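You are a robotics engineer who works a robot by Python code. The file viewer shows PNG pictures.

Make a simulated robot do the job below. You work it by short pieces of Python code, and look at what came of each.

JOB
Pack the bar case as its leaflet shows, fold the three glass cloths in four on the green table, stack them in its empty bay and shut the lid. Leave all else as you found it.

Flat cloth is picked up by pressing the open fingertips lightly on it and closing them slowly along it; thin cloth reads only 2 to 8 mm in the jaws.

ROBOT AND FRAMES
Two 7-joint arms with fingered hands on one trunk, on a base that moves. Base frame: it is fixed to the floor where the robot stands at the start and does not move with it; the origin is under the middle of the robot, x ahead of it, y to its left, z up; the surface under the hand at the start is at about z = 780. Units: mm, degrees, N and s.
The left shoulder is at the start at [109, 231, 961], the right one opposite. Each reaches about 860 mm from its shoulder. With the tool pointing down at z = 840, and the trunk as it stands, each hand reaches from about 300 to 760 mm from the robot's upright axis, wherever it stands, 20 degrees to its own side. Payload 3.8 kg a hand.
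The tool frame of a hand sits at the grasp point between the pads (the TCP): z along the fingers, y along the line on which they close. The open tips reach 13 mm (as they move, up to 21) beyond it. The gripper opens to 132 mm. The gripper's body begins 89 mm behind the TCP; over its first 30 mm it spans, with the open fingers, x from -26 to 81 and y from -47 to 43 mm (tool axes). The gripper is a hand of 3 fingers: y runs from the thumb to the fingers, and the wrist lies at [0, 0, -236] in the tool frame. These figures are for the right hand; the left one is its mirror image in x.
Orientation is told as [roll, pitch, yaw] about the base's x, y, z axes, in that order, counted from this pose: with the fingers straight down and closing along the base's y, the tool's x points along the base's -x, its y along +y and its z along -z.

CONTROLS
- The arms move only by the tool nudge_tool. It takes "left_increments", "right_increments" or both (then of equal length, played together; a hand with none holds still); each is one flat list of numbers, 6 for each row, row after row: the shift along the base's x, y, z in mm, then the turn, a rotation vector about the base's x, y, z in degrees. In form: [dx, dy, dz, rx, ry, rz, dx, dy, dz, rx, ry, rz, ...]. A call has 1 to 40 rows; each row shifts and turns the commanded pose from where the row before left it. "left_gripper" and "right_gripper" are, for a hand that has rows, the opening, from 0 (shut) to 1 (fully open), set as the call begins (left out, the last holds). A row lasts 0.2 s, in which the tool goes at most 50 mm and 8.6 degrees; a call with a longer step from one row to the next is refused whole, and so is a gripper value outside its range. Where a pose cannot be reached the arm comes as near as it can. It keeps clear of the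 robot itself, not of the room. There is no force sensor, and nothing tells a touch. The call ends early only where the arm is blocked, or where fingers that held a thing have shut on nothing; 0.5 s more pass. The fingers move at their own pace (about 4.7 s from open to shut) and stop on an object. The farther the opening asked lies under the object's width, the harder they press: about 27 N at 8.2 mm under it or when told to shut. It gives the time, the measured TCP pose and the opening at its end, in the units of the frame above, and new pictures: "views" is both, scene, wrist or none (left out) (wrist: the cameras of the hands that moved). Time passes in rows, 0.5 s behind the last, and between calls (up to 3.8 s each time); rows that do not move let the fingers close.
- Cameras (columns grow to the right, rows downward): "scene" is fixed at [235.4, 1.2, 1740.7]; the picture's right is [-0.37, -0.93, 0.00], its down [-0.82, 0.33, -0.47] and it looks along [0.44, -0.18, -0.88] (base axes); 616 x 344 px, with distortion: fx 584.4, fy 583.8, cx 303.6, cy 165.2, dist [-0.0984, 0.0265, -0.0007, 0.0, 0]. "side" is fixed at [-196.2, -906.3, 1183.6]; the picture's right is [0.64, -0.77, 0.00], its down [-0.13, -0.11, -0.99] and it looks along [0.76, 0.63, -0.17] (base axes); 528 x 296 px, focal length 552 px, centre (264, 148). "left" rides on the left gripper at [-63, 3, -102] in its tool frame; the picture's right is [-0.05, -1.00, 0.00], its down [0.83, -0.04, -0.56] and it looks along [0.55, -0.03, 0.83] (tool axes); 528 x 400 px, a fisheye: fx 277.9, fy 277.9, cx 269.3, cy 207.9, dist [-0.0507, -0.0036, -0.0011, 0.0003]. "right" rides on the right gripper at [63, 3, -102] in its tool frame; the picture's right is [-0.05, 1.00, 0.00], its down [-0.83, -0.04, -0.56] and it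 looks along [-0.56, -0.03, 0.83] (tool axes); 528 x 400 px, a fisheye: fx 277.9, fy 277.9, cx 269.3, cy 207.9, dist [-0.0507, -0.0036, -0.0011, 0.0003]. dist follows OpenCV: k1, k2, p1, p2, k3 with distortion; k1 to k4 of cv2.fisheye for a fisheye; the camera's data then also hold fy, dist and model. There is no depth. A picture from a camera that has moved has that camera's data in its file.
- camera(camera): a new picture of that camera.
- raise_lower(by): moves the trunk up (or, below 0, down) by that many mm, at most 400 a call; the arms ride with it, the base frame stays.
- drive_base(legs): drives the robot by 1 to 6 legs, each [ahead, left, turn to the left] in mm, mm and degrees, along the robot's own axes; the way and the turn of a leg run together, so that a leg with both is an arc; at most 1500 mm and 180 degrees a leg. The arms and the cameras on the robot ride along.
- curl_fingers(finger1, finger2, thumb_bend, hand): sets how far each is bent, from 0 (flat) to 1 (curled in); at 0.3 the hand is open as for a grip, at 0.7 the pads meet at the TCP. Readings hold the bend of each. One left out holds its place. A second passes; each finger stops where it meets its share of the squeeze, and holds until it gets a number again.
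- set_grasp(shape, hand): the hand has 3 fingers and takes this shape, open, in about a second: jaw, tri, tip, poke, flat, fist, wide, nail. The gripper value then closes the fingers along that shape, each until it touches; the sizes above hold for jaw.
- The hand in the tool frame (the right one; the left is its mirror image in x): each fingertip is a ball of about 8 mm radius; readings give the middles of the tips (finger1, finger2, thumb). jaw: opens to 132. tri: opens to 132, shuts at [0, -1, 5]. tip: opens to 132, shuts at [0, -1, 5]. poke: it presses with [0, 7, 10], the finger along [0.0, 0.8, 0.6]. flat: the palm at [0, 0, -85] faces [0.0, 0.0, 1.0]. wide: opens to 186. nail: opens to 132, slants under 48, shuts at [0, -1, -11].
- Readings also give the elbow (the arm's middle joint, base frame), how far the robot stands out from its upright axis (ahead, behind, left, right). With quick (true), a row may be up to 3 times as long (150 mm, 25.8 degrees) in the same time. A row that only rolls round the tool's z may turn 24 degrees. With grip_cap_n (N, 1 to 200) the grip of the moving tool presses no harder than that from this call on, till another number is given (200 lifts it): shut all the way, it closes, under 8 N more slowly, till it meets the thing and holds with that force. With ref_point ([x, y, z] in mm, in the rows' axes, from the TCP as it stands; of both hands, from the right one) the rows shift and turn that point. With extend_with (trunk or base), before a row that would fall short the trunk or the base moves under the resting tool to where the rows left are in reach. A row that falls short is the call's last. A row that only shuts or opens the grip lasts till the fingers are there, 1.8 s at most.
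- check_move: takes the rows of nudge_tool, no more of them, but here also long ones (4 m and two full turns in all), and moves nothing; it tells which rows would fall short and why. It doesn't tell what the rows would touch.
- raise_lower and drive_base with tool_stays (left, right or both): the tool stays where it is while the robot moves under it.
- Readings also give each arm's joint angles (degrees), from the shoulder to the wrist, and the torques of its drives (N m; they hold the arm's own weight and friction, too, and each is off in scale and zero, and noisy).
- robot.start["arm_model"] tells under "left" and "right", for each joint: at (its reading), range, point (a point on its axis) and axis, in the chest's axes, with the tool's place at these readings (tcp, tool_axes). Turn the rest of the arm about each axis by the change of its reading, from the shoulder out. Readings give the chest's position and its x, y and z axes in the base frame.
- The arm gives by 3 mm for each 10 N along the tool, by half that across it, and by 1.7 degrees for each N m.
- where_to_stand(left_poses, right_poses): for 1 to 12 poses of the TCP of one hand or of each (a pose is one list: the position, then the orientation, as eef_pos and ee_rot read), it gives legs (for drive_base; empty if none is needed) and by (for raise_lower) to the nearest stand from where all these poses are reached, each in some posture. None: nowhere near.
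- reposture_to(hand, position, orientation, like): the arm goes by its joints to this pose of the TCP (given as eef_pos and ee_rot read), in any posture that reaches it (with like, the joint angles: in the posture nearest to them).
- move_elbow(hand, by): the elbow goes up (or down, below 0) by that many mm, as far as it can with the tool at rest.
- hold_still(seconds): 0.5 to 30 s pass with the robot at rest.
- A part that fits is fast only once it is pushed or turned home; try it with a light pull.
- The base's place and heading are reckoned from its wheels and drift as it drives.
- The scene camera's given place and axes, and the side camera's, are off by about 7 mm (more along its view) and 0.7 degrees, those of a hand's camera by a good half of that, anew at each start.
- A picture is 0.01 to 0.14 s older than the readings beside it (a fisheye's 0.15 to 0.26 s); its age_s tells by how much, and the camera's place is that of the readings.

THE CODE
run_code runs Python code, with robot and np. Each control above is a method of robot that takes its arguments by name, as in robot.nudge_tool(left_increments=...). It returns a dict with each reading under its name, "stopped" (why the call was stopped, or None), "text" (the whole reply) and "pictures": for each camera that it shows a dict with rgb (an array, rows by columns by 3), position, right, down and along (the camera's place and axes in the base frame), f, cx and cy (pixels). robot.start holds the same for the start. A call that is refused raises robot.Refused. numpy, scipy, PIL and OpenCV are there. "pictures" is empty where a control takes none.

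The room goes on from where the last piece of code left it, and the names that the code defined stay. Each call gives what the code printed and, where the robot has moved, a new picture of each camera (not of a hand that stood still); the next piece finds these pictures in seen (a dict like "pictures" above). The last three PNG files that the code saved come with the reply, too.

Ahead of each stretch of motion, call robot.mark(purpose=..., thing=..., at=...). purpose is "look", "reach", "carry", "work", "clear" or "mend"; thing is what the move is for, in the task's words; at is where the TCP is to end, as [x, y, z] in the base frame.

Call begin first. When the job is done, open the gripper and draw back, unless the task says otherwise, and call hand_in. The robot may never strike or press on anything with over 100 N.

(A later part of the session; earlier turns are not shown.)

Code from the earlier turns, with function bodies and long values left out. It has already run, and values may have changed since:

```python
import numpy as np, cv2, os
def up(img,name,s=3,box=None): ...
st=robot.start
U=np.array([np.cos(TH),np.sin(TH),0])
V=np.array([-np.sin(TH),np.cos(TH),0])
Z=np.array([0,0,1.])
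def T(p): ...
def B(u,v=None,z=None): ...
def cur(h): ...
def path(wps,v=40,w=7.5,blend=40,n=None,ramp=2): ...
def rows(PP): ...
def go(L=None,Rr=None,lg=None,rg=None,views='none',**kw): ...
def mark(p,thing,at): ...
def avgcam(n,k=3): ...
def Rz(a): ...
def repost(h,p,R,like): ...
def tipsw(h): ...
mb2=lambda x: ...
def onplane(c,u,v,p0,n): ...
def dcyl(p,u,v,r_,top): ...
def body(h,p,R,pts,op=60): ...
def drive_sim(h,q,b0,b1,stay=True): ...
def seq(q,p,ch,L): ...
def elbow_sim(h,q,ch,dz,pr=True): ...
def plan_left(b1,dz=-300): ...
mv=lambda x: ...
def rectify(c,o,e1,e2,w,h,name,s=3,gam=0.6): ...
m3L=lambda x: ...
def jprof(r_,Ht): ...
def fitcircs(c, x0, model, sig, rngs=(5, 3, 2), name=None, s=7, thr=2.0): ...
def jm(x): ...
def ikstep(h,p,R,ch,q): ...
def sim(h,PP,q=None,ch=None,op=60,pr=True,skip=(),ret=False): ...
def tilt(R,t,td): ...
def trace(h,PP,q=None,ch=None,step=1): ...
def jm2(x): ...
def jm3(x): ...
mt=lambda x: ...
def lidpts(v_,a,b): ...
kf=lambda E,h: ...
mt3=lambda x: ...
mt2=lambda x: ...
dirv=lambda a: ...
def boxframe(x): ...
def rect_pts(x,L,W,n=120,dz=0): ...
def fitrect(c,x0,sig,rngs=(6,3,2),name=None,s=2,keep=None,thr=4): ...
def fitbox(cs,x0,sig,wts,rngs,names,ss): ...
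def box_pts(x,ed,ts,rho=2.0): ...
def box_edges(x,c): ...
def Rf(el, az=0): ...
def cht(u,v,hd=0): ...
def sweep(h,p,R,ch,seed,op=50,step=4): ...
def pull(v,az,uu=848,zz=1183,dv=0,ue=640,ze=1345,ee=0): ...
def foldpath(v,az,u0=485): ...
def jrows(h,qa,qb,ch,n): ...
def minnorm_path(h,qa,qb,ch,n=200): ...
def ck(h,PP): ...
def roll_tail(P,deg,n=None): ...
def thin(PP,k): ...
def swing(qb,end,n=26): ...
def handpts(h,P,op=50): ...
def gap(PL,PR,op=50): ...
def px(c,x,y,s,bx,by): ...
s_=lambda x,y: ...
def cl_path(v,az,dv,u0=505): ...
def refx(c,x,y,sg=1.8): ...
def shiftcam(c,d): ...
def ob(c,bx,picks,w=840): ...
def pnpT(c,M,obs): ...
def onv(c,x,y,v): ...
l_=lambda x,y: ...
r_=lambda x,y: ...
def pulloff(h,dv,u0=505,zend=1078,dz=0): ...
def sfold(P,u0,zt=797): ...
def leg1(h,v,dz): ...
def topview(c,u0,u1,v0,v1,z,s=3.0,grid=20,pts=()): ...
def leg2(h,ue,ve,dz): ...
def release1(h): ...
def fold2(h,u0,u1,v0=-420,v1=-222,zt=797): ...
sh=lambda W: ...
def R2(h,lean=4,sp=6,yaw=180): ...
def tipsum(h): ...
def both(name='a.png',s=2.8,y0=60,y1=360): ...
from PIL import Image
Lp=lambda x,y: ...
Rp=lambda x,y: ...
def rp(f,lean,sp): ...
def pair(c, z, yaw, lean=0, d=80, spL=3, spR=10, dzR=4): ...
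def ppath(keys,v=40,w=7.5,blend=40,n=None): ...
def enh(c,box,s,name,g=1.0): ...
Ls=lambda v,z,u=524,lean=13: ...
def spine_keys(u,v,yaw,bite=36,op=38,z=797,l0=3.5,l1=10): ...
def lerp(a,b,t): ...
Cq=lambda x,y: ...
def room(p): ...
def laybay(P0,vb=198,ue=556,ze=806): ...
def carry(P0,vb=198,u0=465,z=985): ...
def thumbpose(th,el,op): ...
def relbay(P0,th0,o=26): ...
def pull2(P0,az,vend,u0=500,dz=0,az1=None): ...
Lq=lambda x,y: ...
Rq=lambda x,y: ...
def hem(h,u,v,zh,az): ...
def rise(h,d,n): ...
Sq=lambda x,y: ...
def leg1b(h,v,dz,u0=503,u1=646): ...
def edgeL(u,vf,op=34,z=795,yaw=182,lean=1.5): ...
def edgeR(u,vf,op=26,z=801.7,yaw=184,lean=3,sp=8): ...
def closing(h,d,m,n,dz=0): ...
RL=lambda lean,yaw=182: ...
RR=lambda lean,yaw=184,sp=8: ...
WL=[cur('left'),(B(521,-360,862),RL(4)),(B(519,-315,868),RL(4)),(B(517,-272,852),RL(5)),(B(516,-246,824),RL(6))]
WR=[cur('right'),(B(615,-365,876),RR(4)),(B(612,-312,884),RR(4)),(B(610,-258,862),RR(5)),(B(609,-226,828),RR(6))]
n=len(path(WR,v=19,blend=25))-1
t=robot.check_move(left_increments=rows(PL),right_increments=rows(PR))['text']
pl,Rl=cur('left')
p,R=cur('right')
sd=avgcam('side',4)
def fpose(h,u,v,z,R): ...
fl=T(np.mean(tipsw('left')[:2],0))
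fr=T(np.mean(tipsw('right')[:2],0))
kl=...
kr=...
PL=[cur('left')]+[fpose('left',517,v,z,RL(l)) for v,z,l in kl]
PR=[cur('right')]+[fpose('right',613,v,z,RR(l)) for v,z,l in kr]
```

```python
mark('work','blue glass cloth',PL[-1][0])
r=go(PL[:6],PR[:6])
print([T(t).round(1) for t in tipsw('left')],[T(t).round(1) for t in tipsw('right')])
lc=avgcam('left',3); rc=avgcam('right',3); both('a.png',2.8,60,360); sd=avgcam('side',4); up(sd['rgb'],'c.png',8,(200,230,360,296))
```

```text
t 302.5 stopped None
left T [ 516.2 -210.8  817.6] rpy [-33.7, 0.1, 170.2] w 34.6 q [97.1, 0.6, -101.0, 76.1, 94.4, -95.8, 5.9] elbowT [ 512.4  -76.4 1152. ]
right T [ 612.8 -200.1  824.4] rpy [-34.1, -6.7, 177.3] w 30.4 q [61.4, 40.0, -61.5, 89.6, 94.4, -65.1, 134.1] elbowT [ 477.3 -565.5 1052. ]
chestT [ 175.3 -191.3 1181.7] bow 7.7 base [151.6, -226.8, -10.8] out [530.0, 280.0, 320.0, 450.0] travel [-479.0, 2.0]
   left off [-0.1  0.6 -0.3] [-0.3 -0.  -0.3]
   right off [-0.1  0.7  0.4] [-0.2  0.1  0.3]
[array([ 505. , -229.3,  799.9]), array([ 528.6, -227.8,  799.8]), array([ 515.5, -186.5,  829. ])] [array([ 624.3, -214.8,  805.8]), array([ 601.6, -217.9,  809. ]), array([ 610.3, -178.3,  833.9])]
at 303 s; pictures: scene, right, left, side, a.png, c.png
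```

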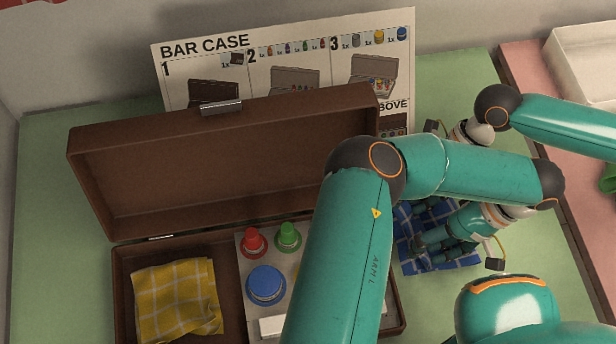

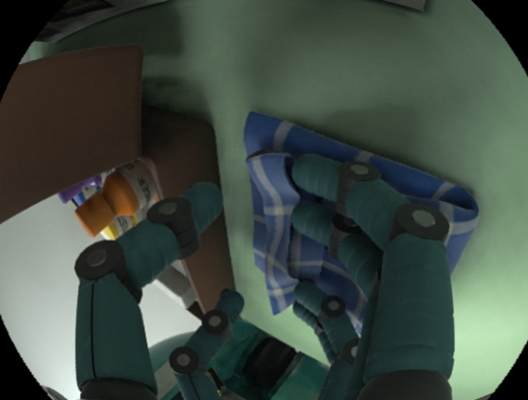

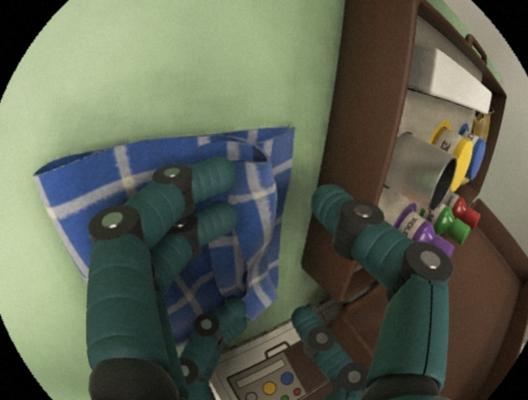

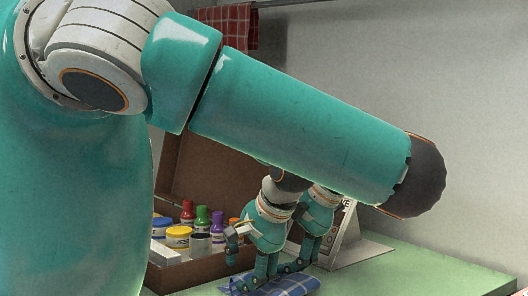

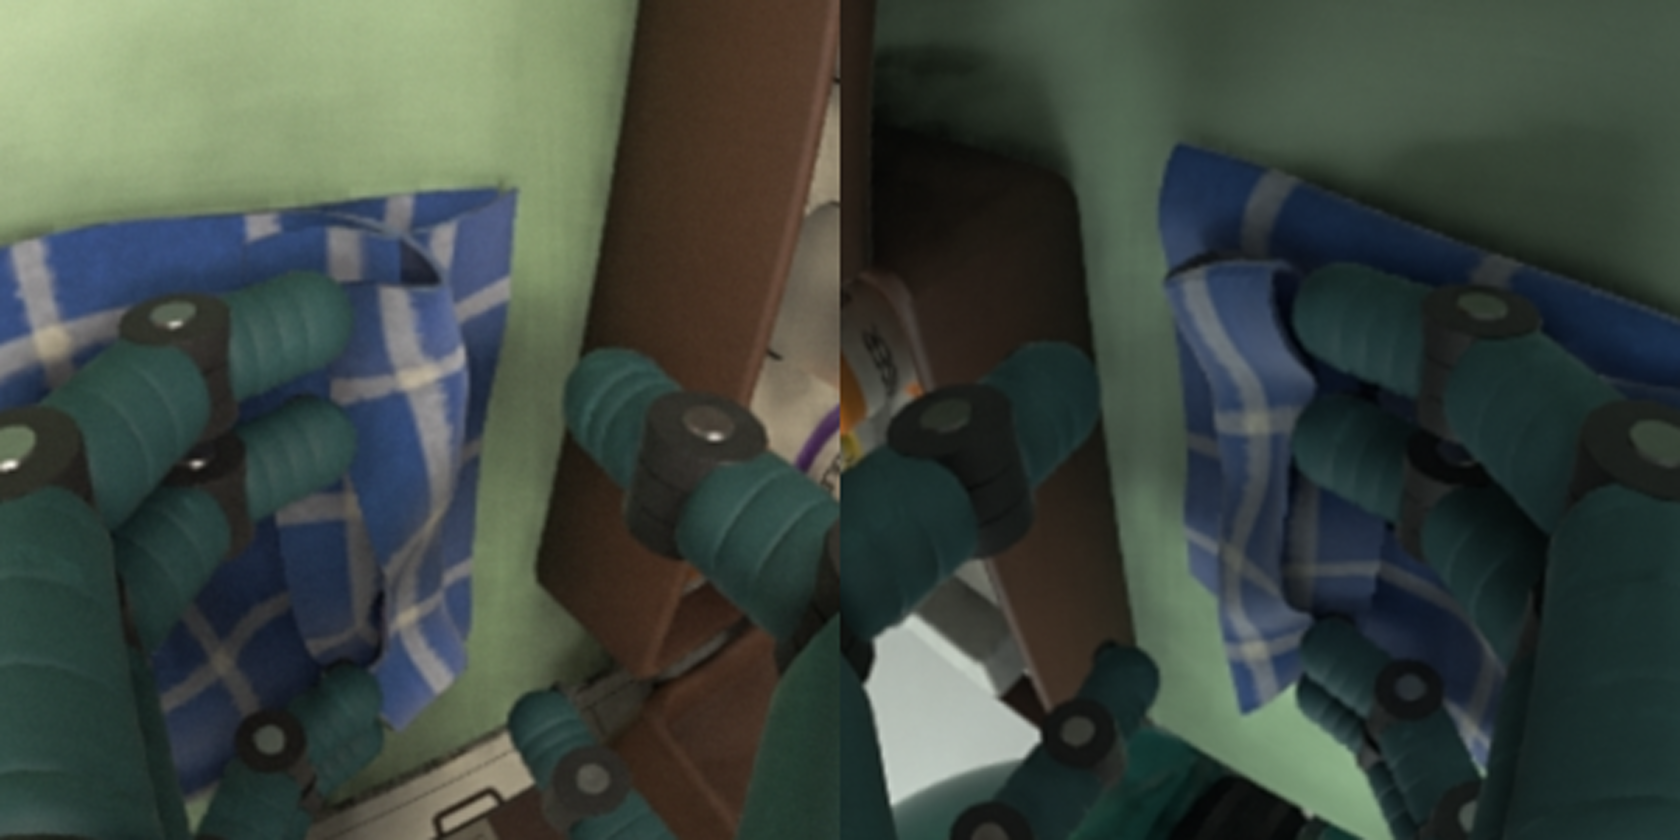

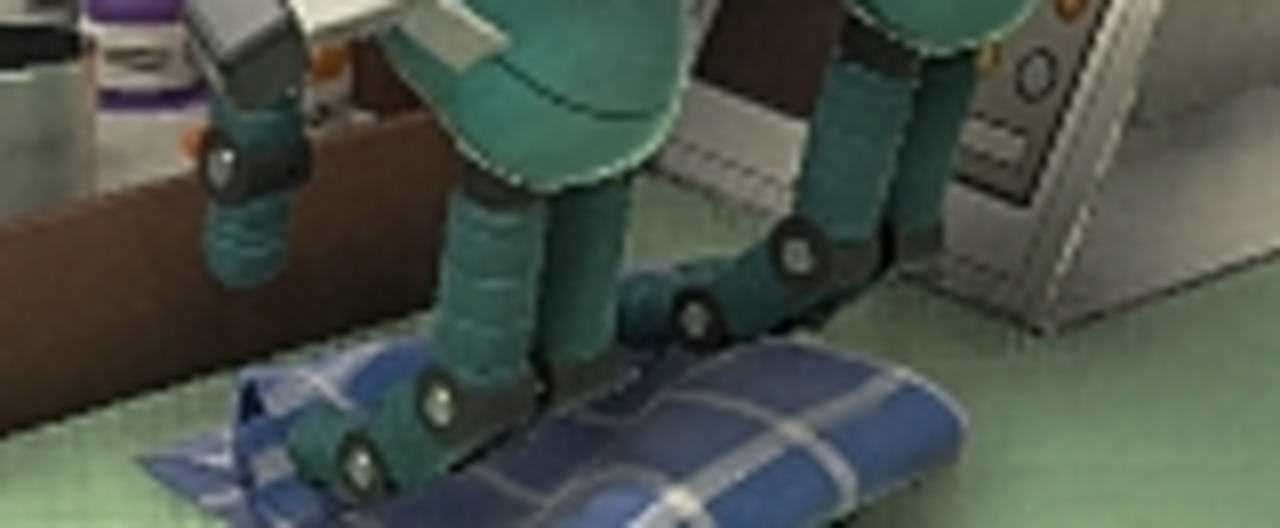

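```python
def fpose2(u,v,z,R,op): return (B(u,v,z)-R@np.array([0,op/2+8,5.2]),R)
kl=[(-229,797,38,31),(-223,796.8,42,27),(-215,796.8,45,27),(-207,797,45,27),(-200,798,45,27),(-194,802,45,27),(-189,811,45,27),(-187,824,44,27),(-188,840,42,27),(-192,856,38,27)]
kr=[(-216,803.5,38,27),(-212,802.5,42,23),(-206,802.5,45,23),(-200,802.5,45,23),(-194,803.5,45,23),(-189,808,45,23),(-185,817,45,23),(-184,830,44,23),(-186,846,42,23),(-190,862,38,23)]
PL=[cur('left')]+[fpose2(517,v,z,RL(l),o) for v,z,l,o in kl]; PR=[cur('right')]+[fpose2(613,v,z,RR(l),o) for v,z,l,o in kr]
print(gap(PL,PR,28)); sim('left',PL,op=27); sim('right',PR,op=23)
t=robot.check_move(left_increments=rows(PL),right_increments=rows(PR))['text']; print(t[:300])
```

```text
[24 23 23 23 22 22 23 23 23 23 22]
left 10 rows err 0.0 q [ 110.    5. -107.   85.  107.  -93.    6.] elb [ 517.  -75. 1225.] margin [ 60.  15.  36.  59.  57.  13. 166.] dq 5 {'table': (7, 'fing', 2), 'case': (5, 'fing', 7), 'jigger': (30, 'fing', 8)}
right 10 rows err 0.0 q [ 64.  41. -59.  93.  98. -66. 137.] elb [ 485. -565. 1067.] margin [106.  61.  87.  51.  63.  49.  35.] dq 5 {'table': (12, 'fing', 4), 'case': (6, 'fing', 7), 'lid': (6, 'fing', 7), 'leaf': (26, 'cam', 4), 'bo': (35, 'fing', 8)}
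every row is in reach
left fingertips at the last pose, as now bent (base frame): [[457.0, -292.0, 854.0], [481.0, -296.0, 854.0], [475.0, -255.0, 886.0]]
right fingertips at the last pose, as now bent (base frame): [[574.0, -312.0, 858.0], [551.0, -310.0, 862.0], [567.0, -276.0, 889.0]]
at 303 s; pictures: scene, side
```

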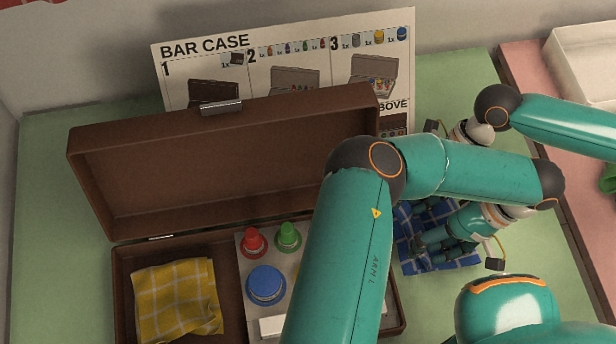

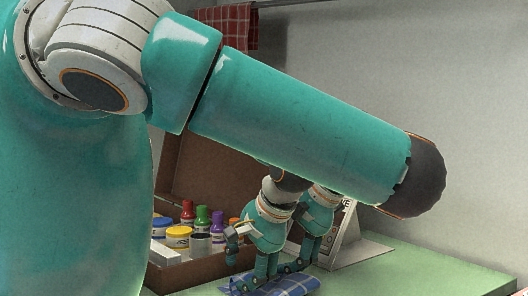

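```python
r=go(PL[:6],PR[:6],lg=0.2,rg=0.17)
print([T(t).round(1) for t in tipsw('left')],[T(t).round(1) for t in tipsw('right')])
lc=avgcam('left',3); rc=avgcam('right',3); both('a.png',2.8,60,360); sd=avgcam('side',4); up(sd['rgb'],'c.png',8,(200,230,360,296))
```

```text
t 304.0 stopped None
left T [ 517.  -189.   816.9] rpy [-45.1, 0.0, 170.8] w 27.7 q [95.5, -4.8, -105.0, 67.3, 96.1, -104.1, 2.9] elbowT [ 498.8  -99.6 1135.1]
right T [ 612.9 -184.2  820.3] rpy [-45.2, -5.7, 177.9] w 22.1 q [55.7, 38.8, -57.9, 86.3, 101.1, -60.0, 123.5] elbowT [ 459.7 -569.  1026. ]
chestT [ 175.  -191.4 1181.9] bow 7.6 base [151.6, -226.8, -10.8] out [530.0, 280.0, 320.0, 450.0] travel [-479.0, 2.0]
   left off [ 0.4 -0.5  0. ] [ 0.1 -0.   0.3]
   right off [-0.1 -0.4 -0.6] [-0.1  0.1 -0.3]
[array([ 505.7, -200.5,  797.8]), array([ 529.7, -199.5,  798.5]), array([ 515.6, -170.6,  830.1])] [array([ 624.6, -191.5,  802.8]), array([ 600.7, -195.6,  804.5]), array([ 611.1, -167. ,  830.6])]
at 304 s; pictures: scene, right, left, side, a.png, c.png
```

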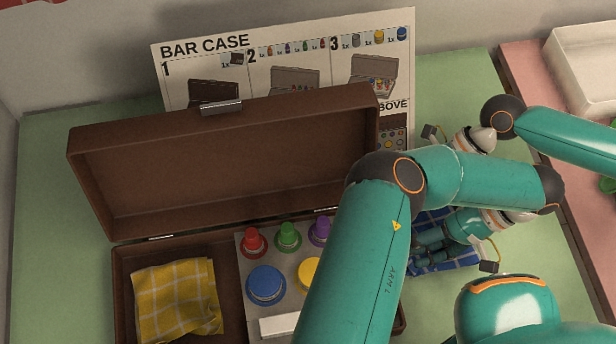

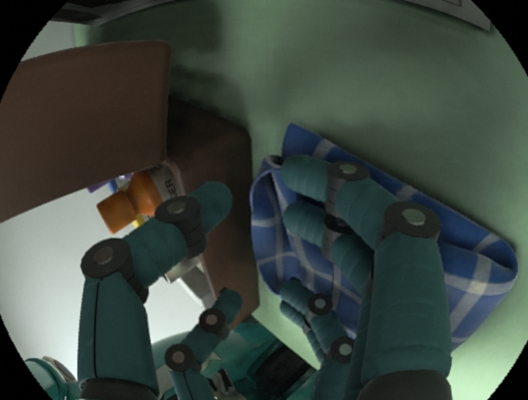

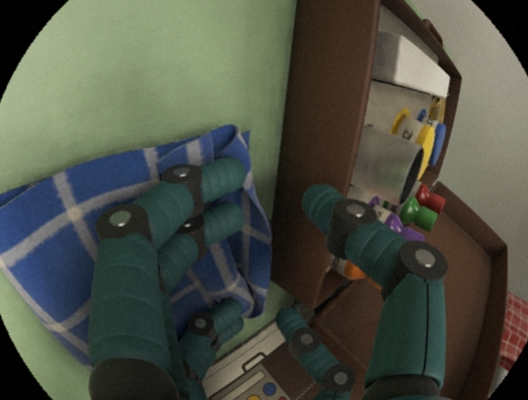

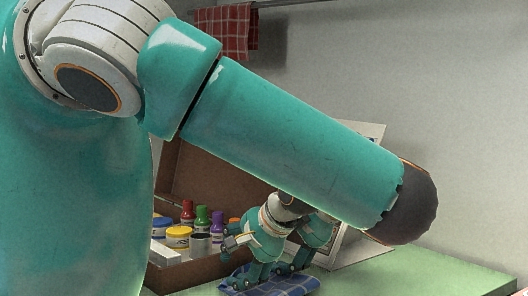

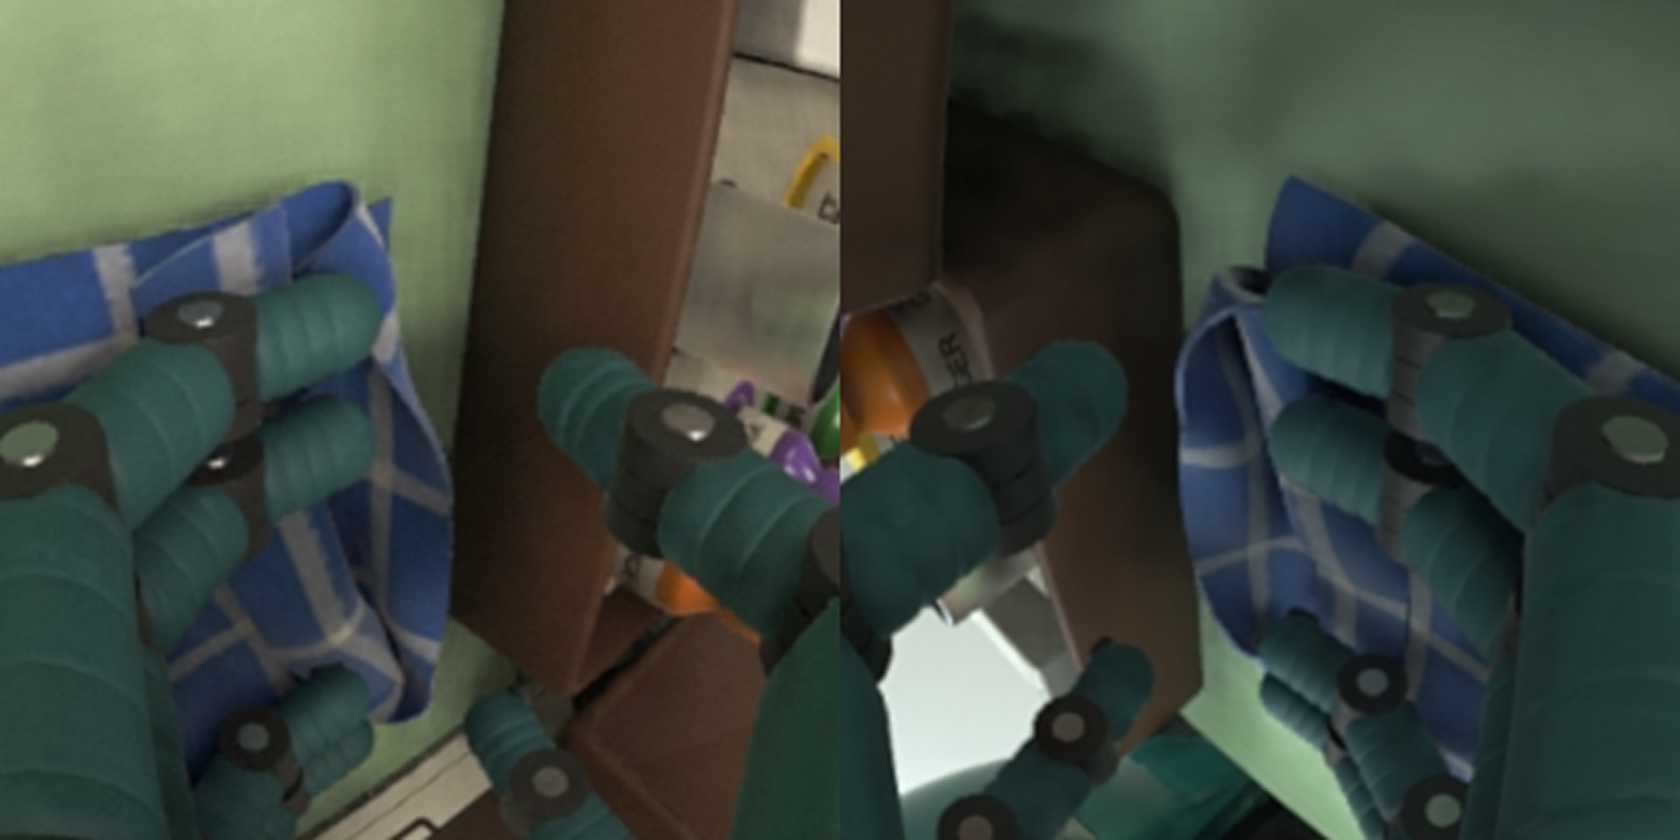

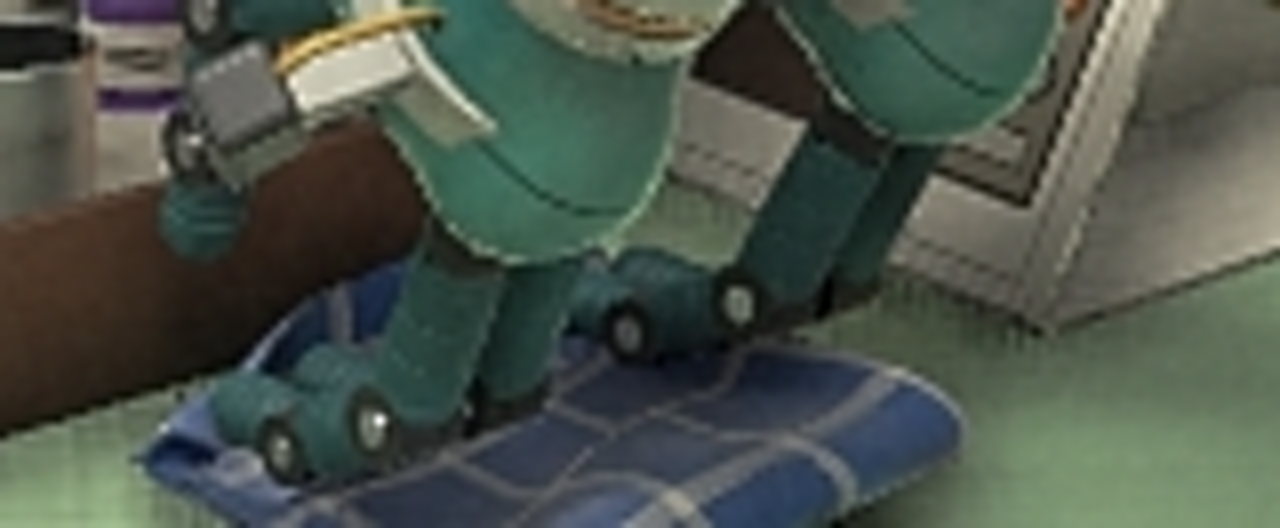

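```python
r=go(PL[5:],PR[5:])
lc=avgcam('left',3); rc=avgcam('right',3); both('a.png',2.8,60,360); sd=avgcam('side',4); up(sd['rgb'],'c.png',8,(200,230,360,296))
Image.fromarray(np.hstack([np.array(topview(lc,460,660,-340,-130,789,3.5)),np.array(topview(rc,460,660,-340,-130,793,3.5))])).save('b.png')
```

```text
t 305.6 stopped None
left T [ 516.7 -178.5  874. ] rpy [-38.2, 0.3, 170.5] w 27.7 q [104.6, 6.0, -102.0, 84.5, 101.7, -98.4, 7.7] elbowT [ 521.8  -62.1 1203.1]
right T [ 612.7 -179.   877.2] rpy [-38.2, -6.3, 177.0] w 22.1 q [64.1, 40.9, -59.1, 93.1, 98.0, -64.9, 137.7] elbowT [ 484.5 -565.8 1068.9]
chestT [ 174.7 -191.6 1182.1] bow 7.5 base [151.6, -226.9, -10.8] out [530.0, 280.0, 310.0, 450.0] travel [-479.0, 2.0]
   left off [ 0.1 -0.2  0.7] [ 0.1 -0.3  0. ]
   right off [-0.2 -1.3 -0.9] [-0.1  0.  -0.4]
at 306 s; pictures: scene, right, left, side, a.png, c.png, b.png
```

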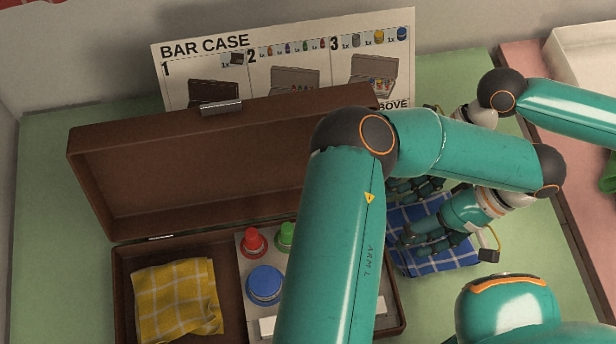

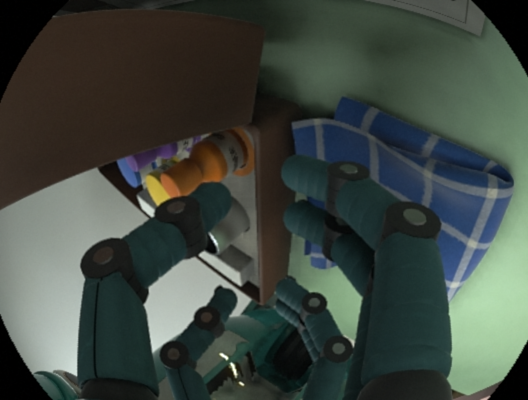

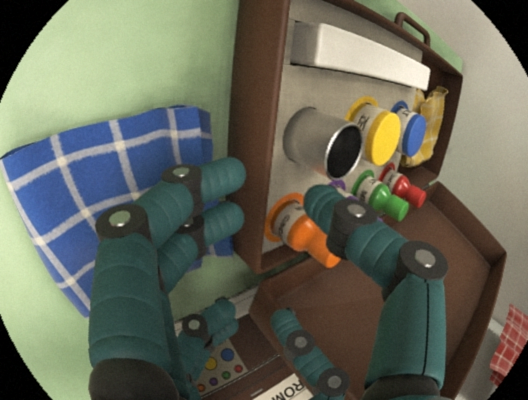

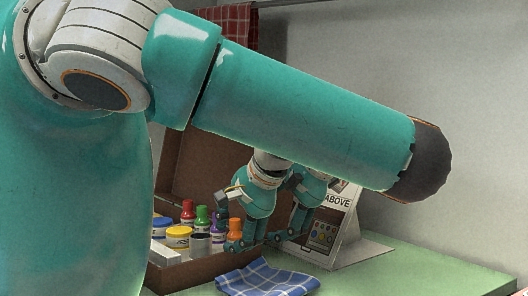

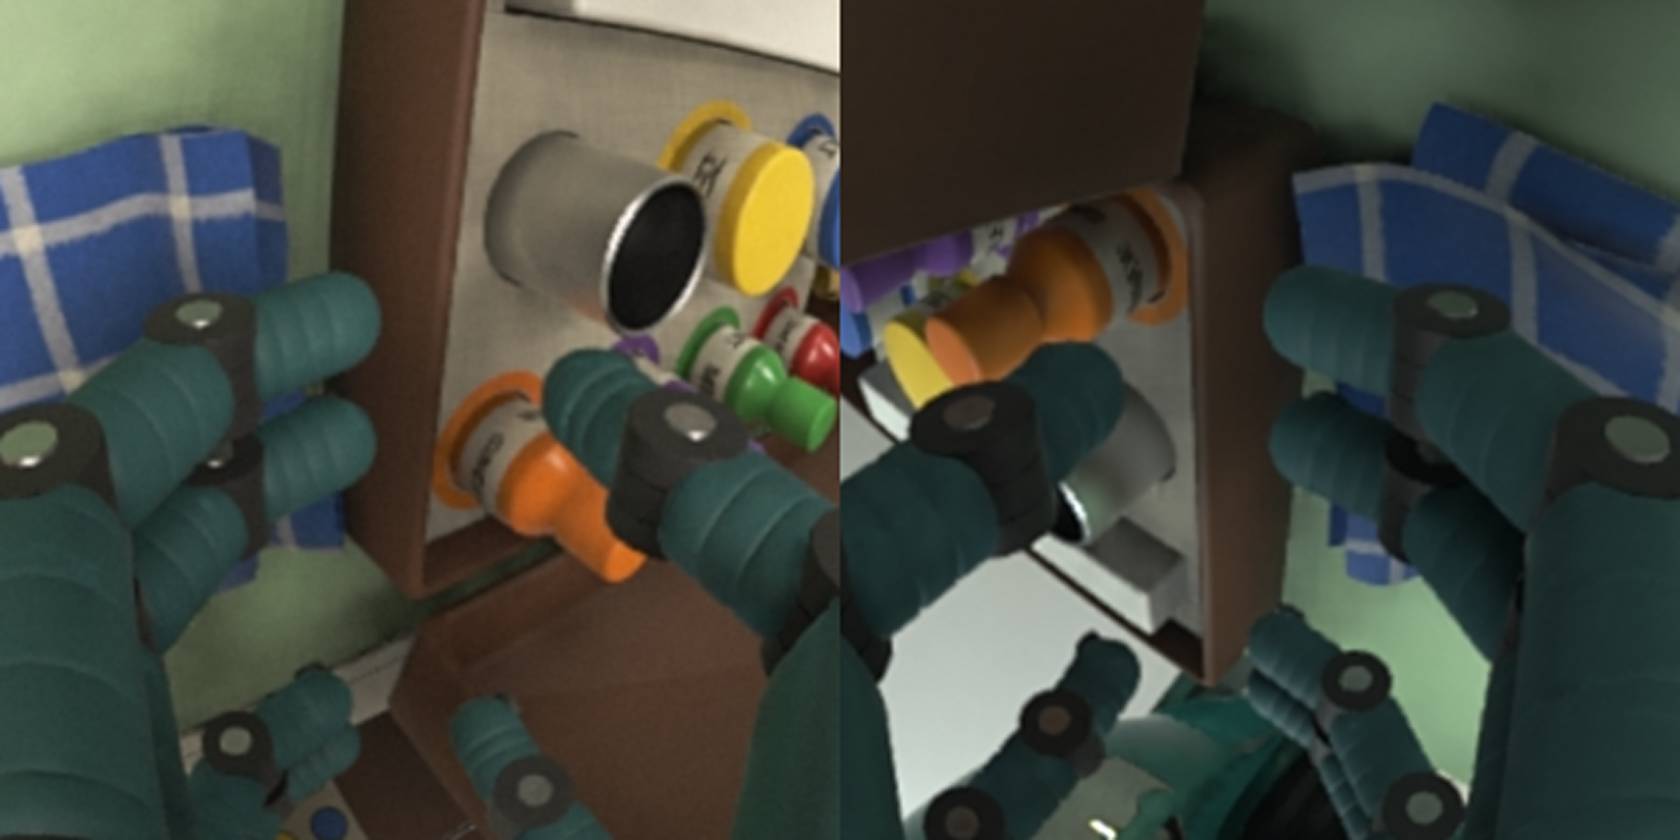

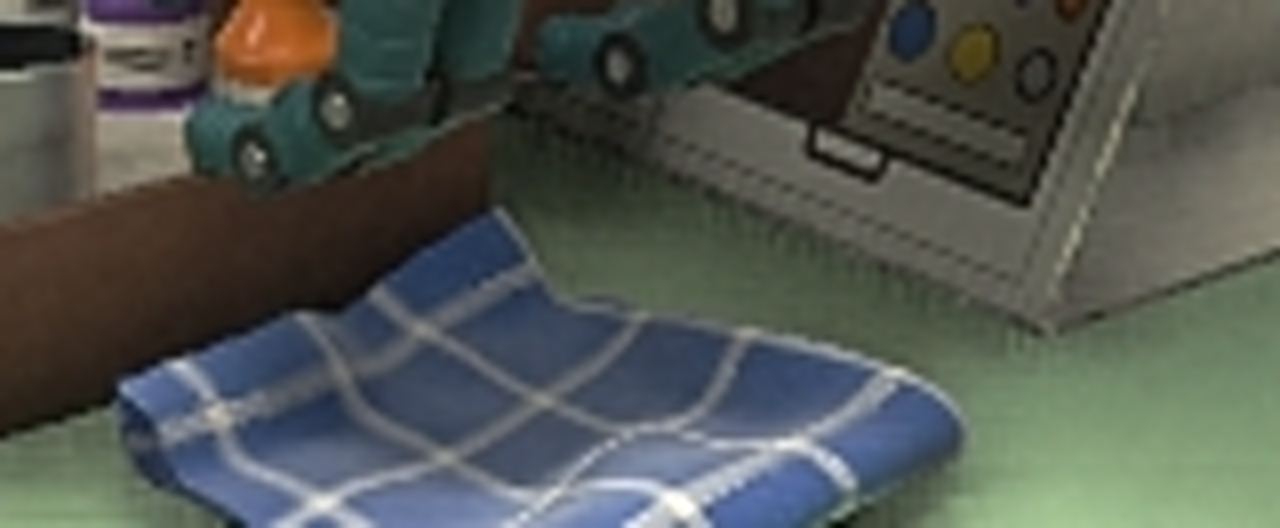

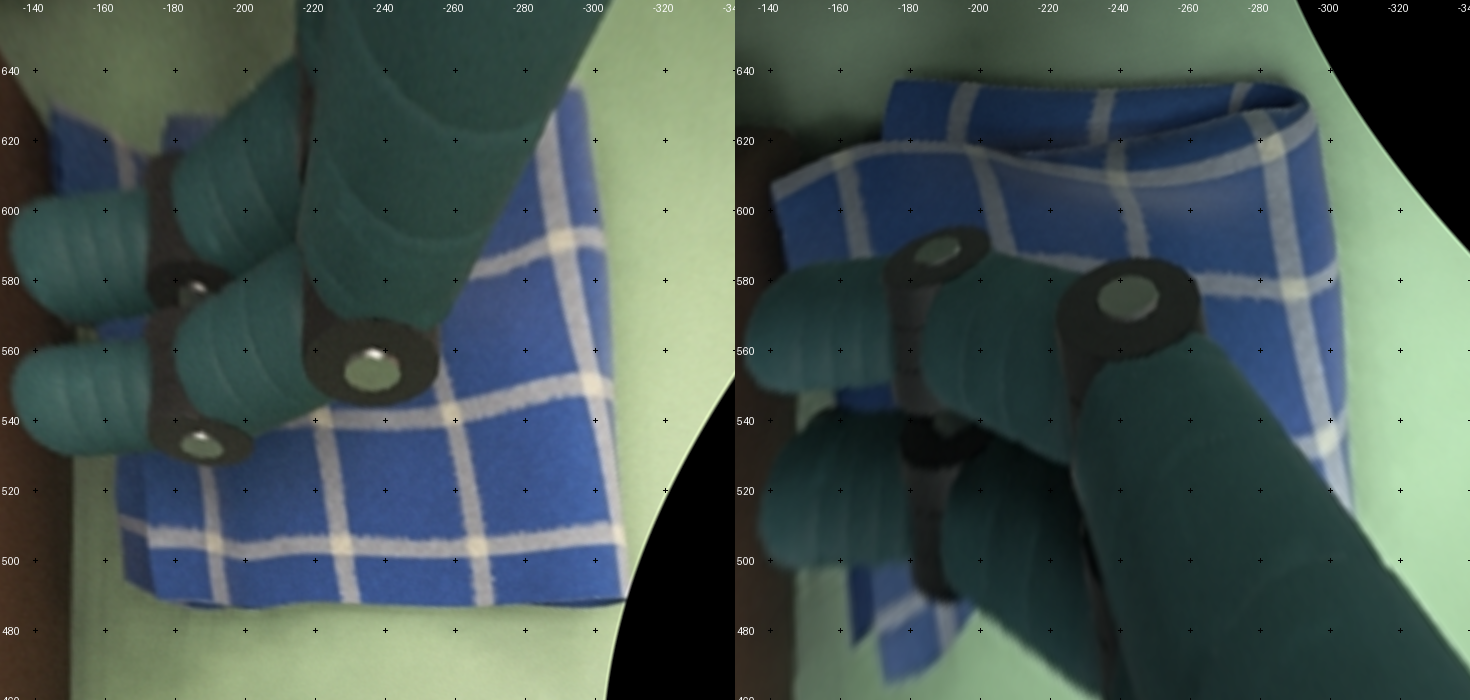

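```python
a,b=spine_keys(557,-303,186)
pl,Rl=cur('left'); p,R=cur('right')
WR=[(p,R),(B(625,-260,925),RR(22)),(B(665,-400,1010),R2('right',0,20,205)),(B(750,-420,1150),Rf(-28,5))]
PR=path(WR,v=45,w=8); n=len(PR)-1
PL=path([(pl,Rl),(B(515,-215,885),RL(25)),(a[0]+Z*62+V*20-U*25,RL(8,185)),(a[0]+Z*25,a[1])],n=n-3,blend=15)
print(n,gap(PL,PR,38)); sim('left',PL,op=38); sim('right',PR,op=45)
PL+=[PL[-1]]*3
print(robot.check_move(left_increments=rows(PL),right_increments=rows(PR))['text'][:400])
```

```text
21 [ 22  23  29  45  57  69  89  92  90  86  82  79  79  80  81  84  89  97 107 118 124 124]
left 18 rows err 0.0 q [ 98.   9. -96.  81.  92. -70.   6.] elb [ 529.  -35. 1175.] margin [ 63.  29.  44.  54.  61.  18. 162.] dq 2 {'table': (26, 'fing', 18)}
right 21 rows err 0.0 q [ 95.  84. -76. 127.  44. -60.  79.] elb [ 386. -692. 1280.] margin [68. 63. 71. 17. 58. 10. 30.] dq 9 {'lid': (20, 'fing', 1)}
every row is in reach
left fingertips at the last pose, as now bent (base frame): [[473.0, -419.0, 815.0], [497.0, -422.0, 815.0], [489.0, -378.0, 818.0]]
right fingertips at the last pose, as now bent (base frame): [[667.0, -549.0, 1165.0], [664.0, -573.0, 1165.0], [646.0, -559.0, 1131.0]]
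at 306 s; pictures: scene, side
```

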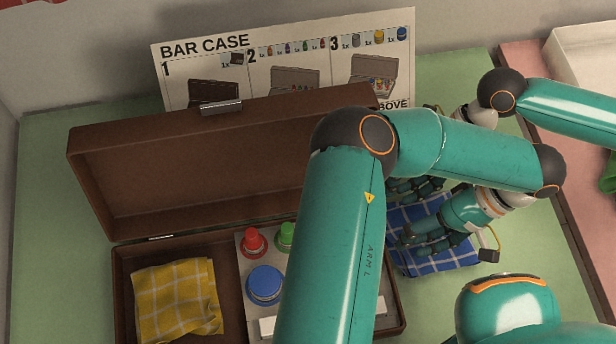

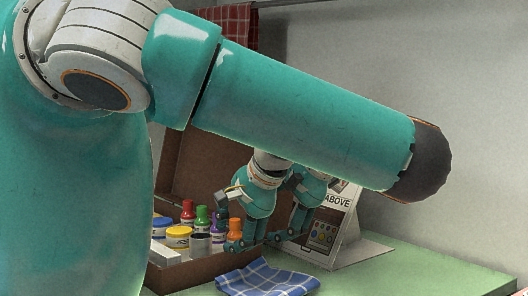

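```python
mark('reach','folded blue glass cloth',a[0])
r=go(PL,PR,lg=0.29,rg=0.38)
lc=avgcam('left',3); sd=avgcam('side',4); sc=avgcam('scene',3)
Image.fromarray(np.hstack([np.array(topview(lc,460,660,-360,-130,790,3.5,pts=[T(t)[:2] for t in tipsw('left')])),np.array(topview(sc,460,660,-360,-130,790,3.5))])).save('a.png'); print([T(t).round(1) for t in tipsw('left')],tipsum('left'))
up(sd['rgb'],'c.png',8,(205,220,355,296))
```

```text
t 310.3 stopped None
left T [ 556.5 -294.6  821.2] rpy [-3.5, -0.1, 174.4] w 39.3 q [95.9, 9.4, -94.3, 80.1, 90.1, -72.1, 5.5] elbowT [ 527.8  -31.3 1166.1]
right T [ 750.1 -418.8 1150.5] rpy [62.0, -0.3, -96.3] w 50.2 q [89.3, 82.6, -69.1, 126.9, 43.9, -62.4, 76.6] elbowT [ 389.  -693.3 1266.9]
chestT [ 173.9 -191.6 1182.4] bow 7.4 base [151.6, -226.8, -10.8] out [590.0, 280.0, 310.0, 570.0] travel [-479.0, 2.0]
   left off [ 0.4 -0.  -0.8] [ 0.   0.1 -0.1]
   right off [0.1 1.2 0.5] [-0.3  0.   0.2]
[array([ 547.2, -323. ,  814.8]), array([ 571.4, -320.1,  814.4]), array([ 553.1, -266.6,  818.8])] ([[-12.2, 27.7, 4.7], [12.2, 27.3, 5.1], [-0.5, -28.0, 4.1]], [16.5, 3.5, 7.2, -0.3, -0.0, -0.1, -0.2])
at 310 s; pictures: scene, right, left, side, a.png, c.png
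```

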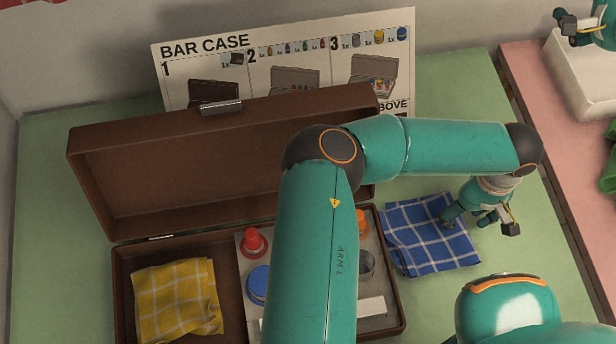

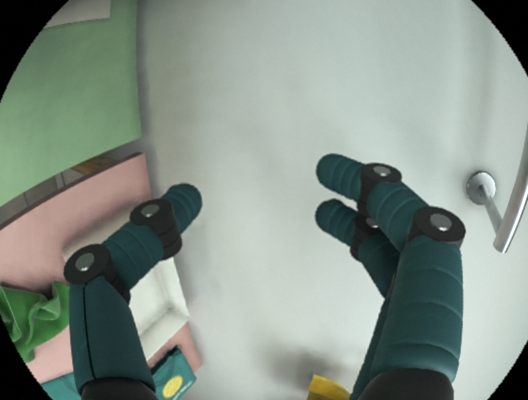

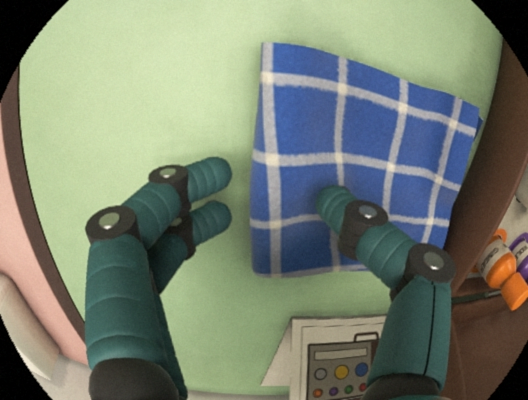

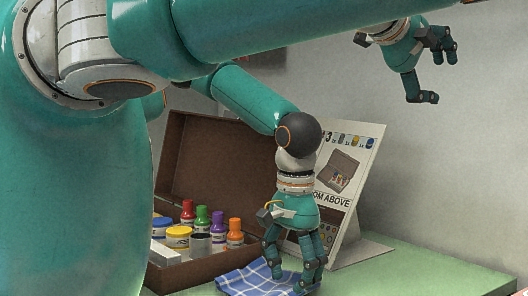

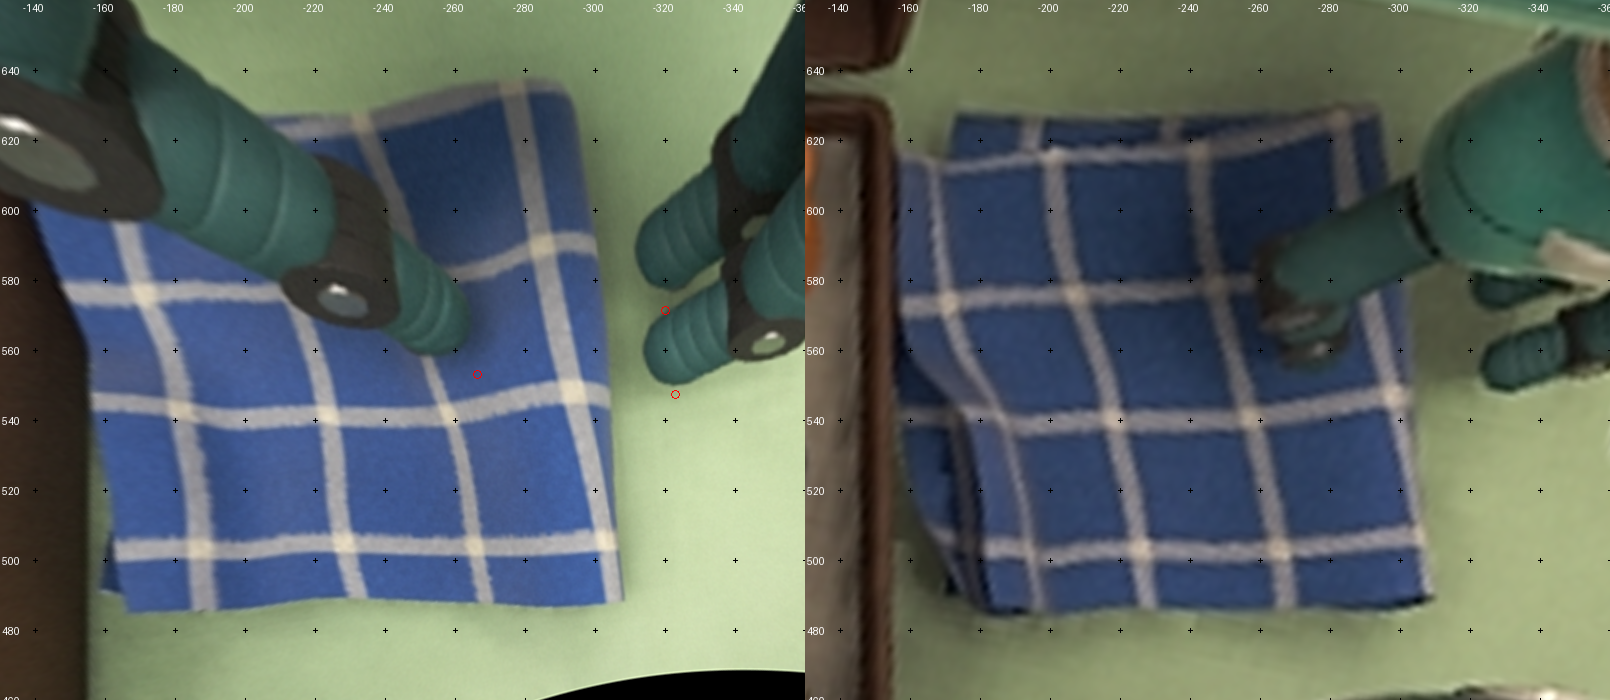

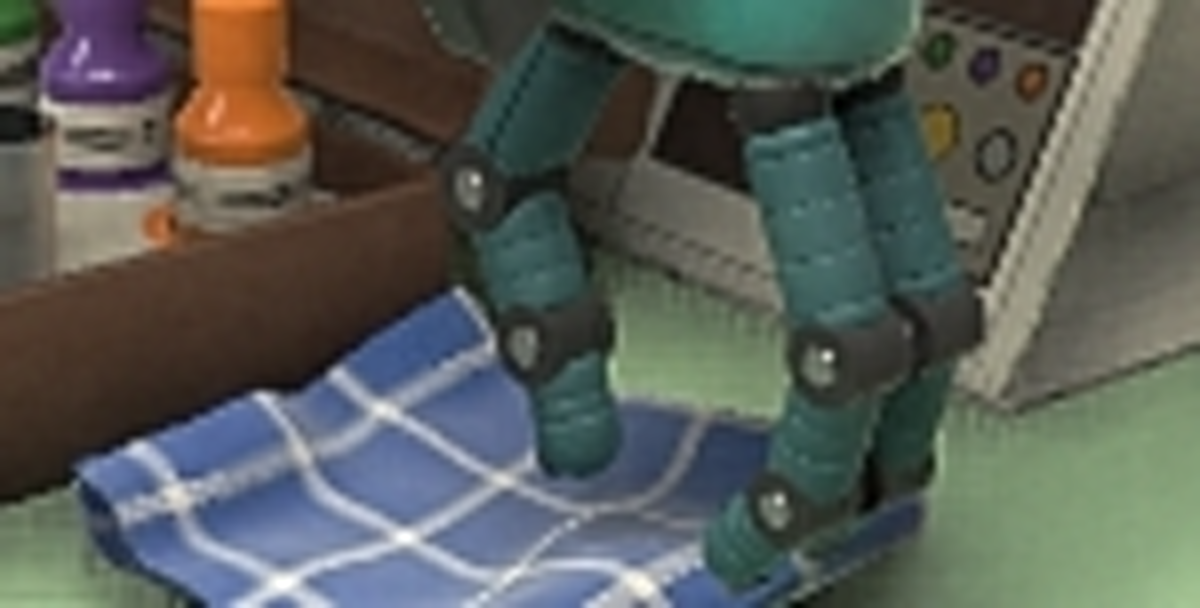

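```python
a,b=spine_keys(557,-303,186,bite=36,op=39,z=797,l0=4.5,l1=10)
r=go(path([cur('left'),a],v=9)); print([T(t).round(1) for t in tipsw('left')])
PL=[cur('left')]; a_=PL[0]; b_=(a_[0]+b[0]-a[0],b[1])
PL+=[lerp(a_,b_,min(1,i/6)) for i in range(1,10)]
r=go(PL,lg=0.0,grip_cap_n=22); print(tipsum('left'),[T(t).round(1) for t in tipsw('left')])
lc=avgcam('left',3); sd=avgcam('side',4)
up(lc['rgb'],'a.png',4,(170,30,490,310)); up(sd['rgb'],'c.png',8,(205,220,355,296))
```

```text
t 311.4 stopped None
left T [ 556.6 -295.4  797.2] rpy [-4.5, 0.1, 174.4] w 39.3 q [93.9, 6.9, -95.8, 76.7, 88.7, -71.6, 4.7] elbowT [ 523.6  -40.3 1149. ]
chestT [ 174.  -191.7 1182.4] bow 7.4 base [151.6, -226.8, -10.8] out [590.0, 280.0, 310.0, 570.0] travel [-479.0, 2.0]
   left off [ 0.4 -0.3  0.2] [-0.  -0.1 -0.1]
[array([ 547.2, -323.7,  790.3]), array([ 571.5, -320.8,  790. ]), array([ 553.2, -267.3,  795.3])]
t 313.6 stopped None
left T [ 554.8 -278.9  798.1] rpy [-9.7, -0.2, 174.6] w 0.0 q [95.5, 5.9, -97.6, 75.2, 91.5, -75.1, 4.2] elbowT [ 523.3  -48.6 1154. ]
chestT [ 174.6 -191.4 1181.8] bow 7.6 base [151.6, -226.8, -10.8] out [590.0, 280.0, 310.0, 570.0] travel [-479.0, 2.0]
   left off [ 0.1 -0.4  1.2] [-0.3  0.2  0.1]
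([[-12.4, 5.6, 5.5], [11.9, 5.8, 7.8], [0.2, -9.8, 5.7]], [15.6, 3.2, 6.0, -0.6, -0.1, -0.3, -0.2]) [array([ 543. , -284.8,  791.8]), array([ 567.1, -282. ,  789.4]), array([ 553.9, -268.3,  794.1])]
at 314 s; pictures: scene, left, side, a.png, c.png
```

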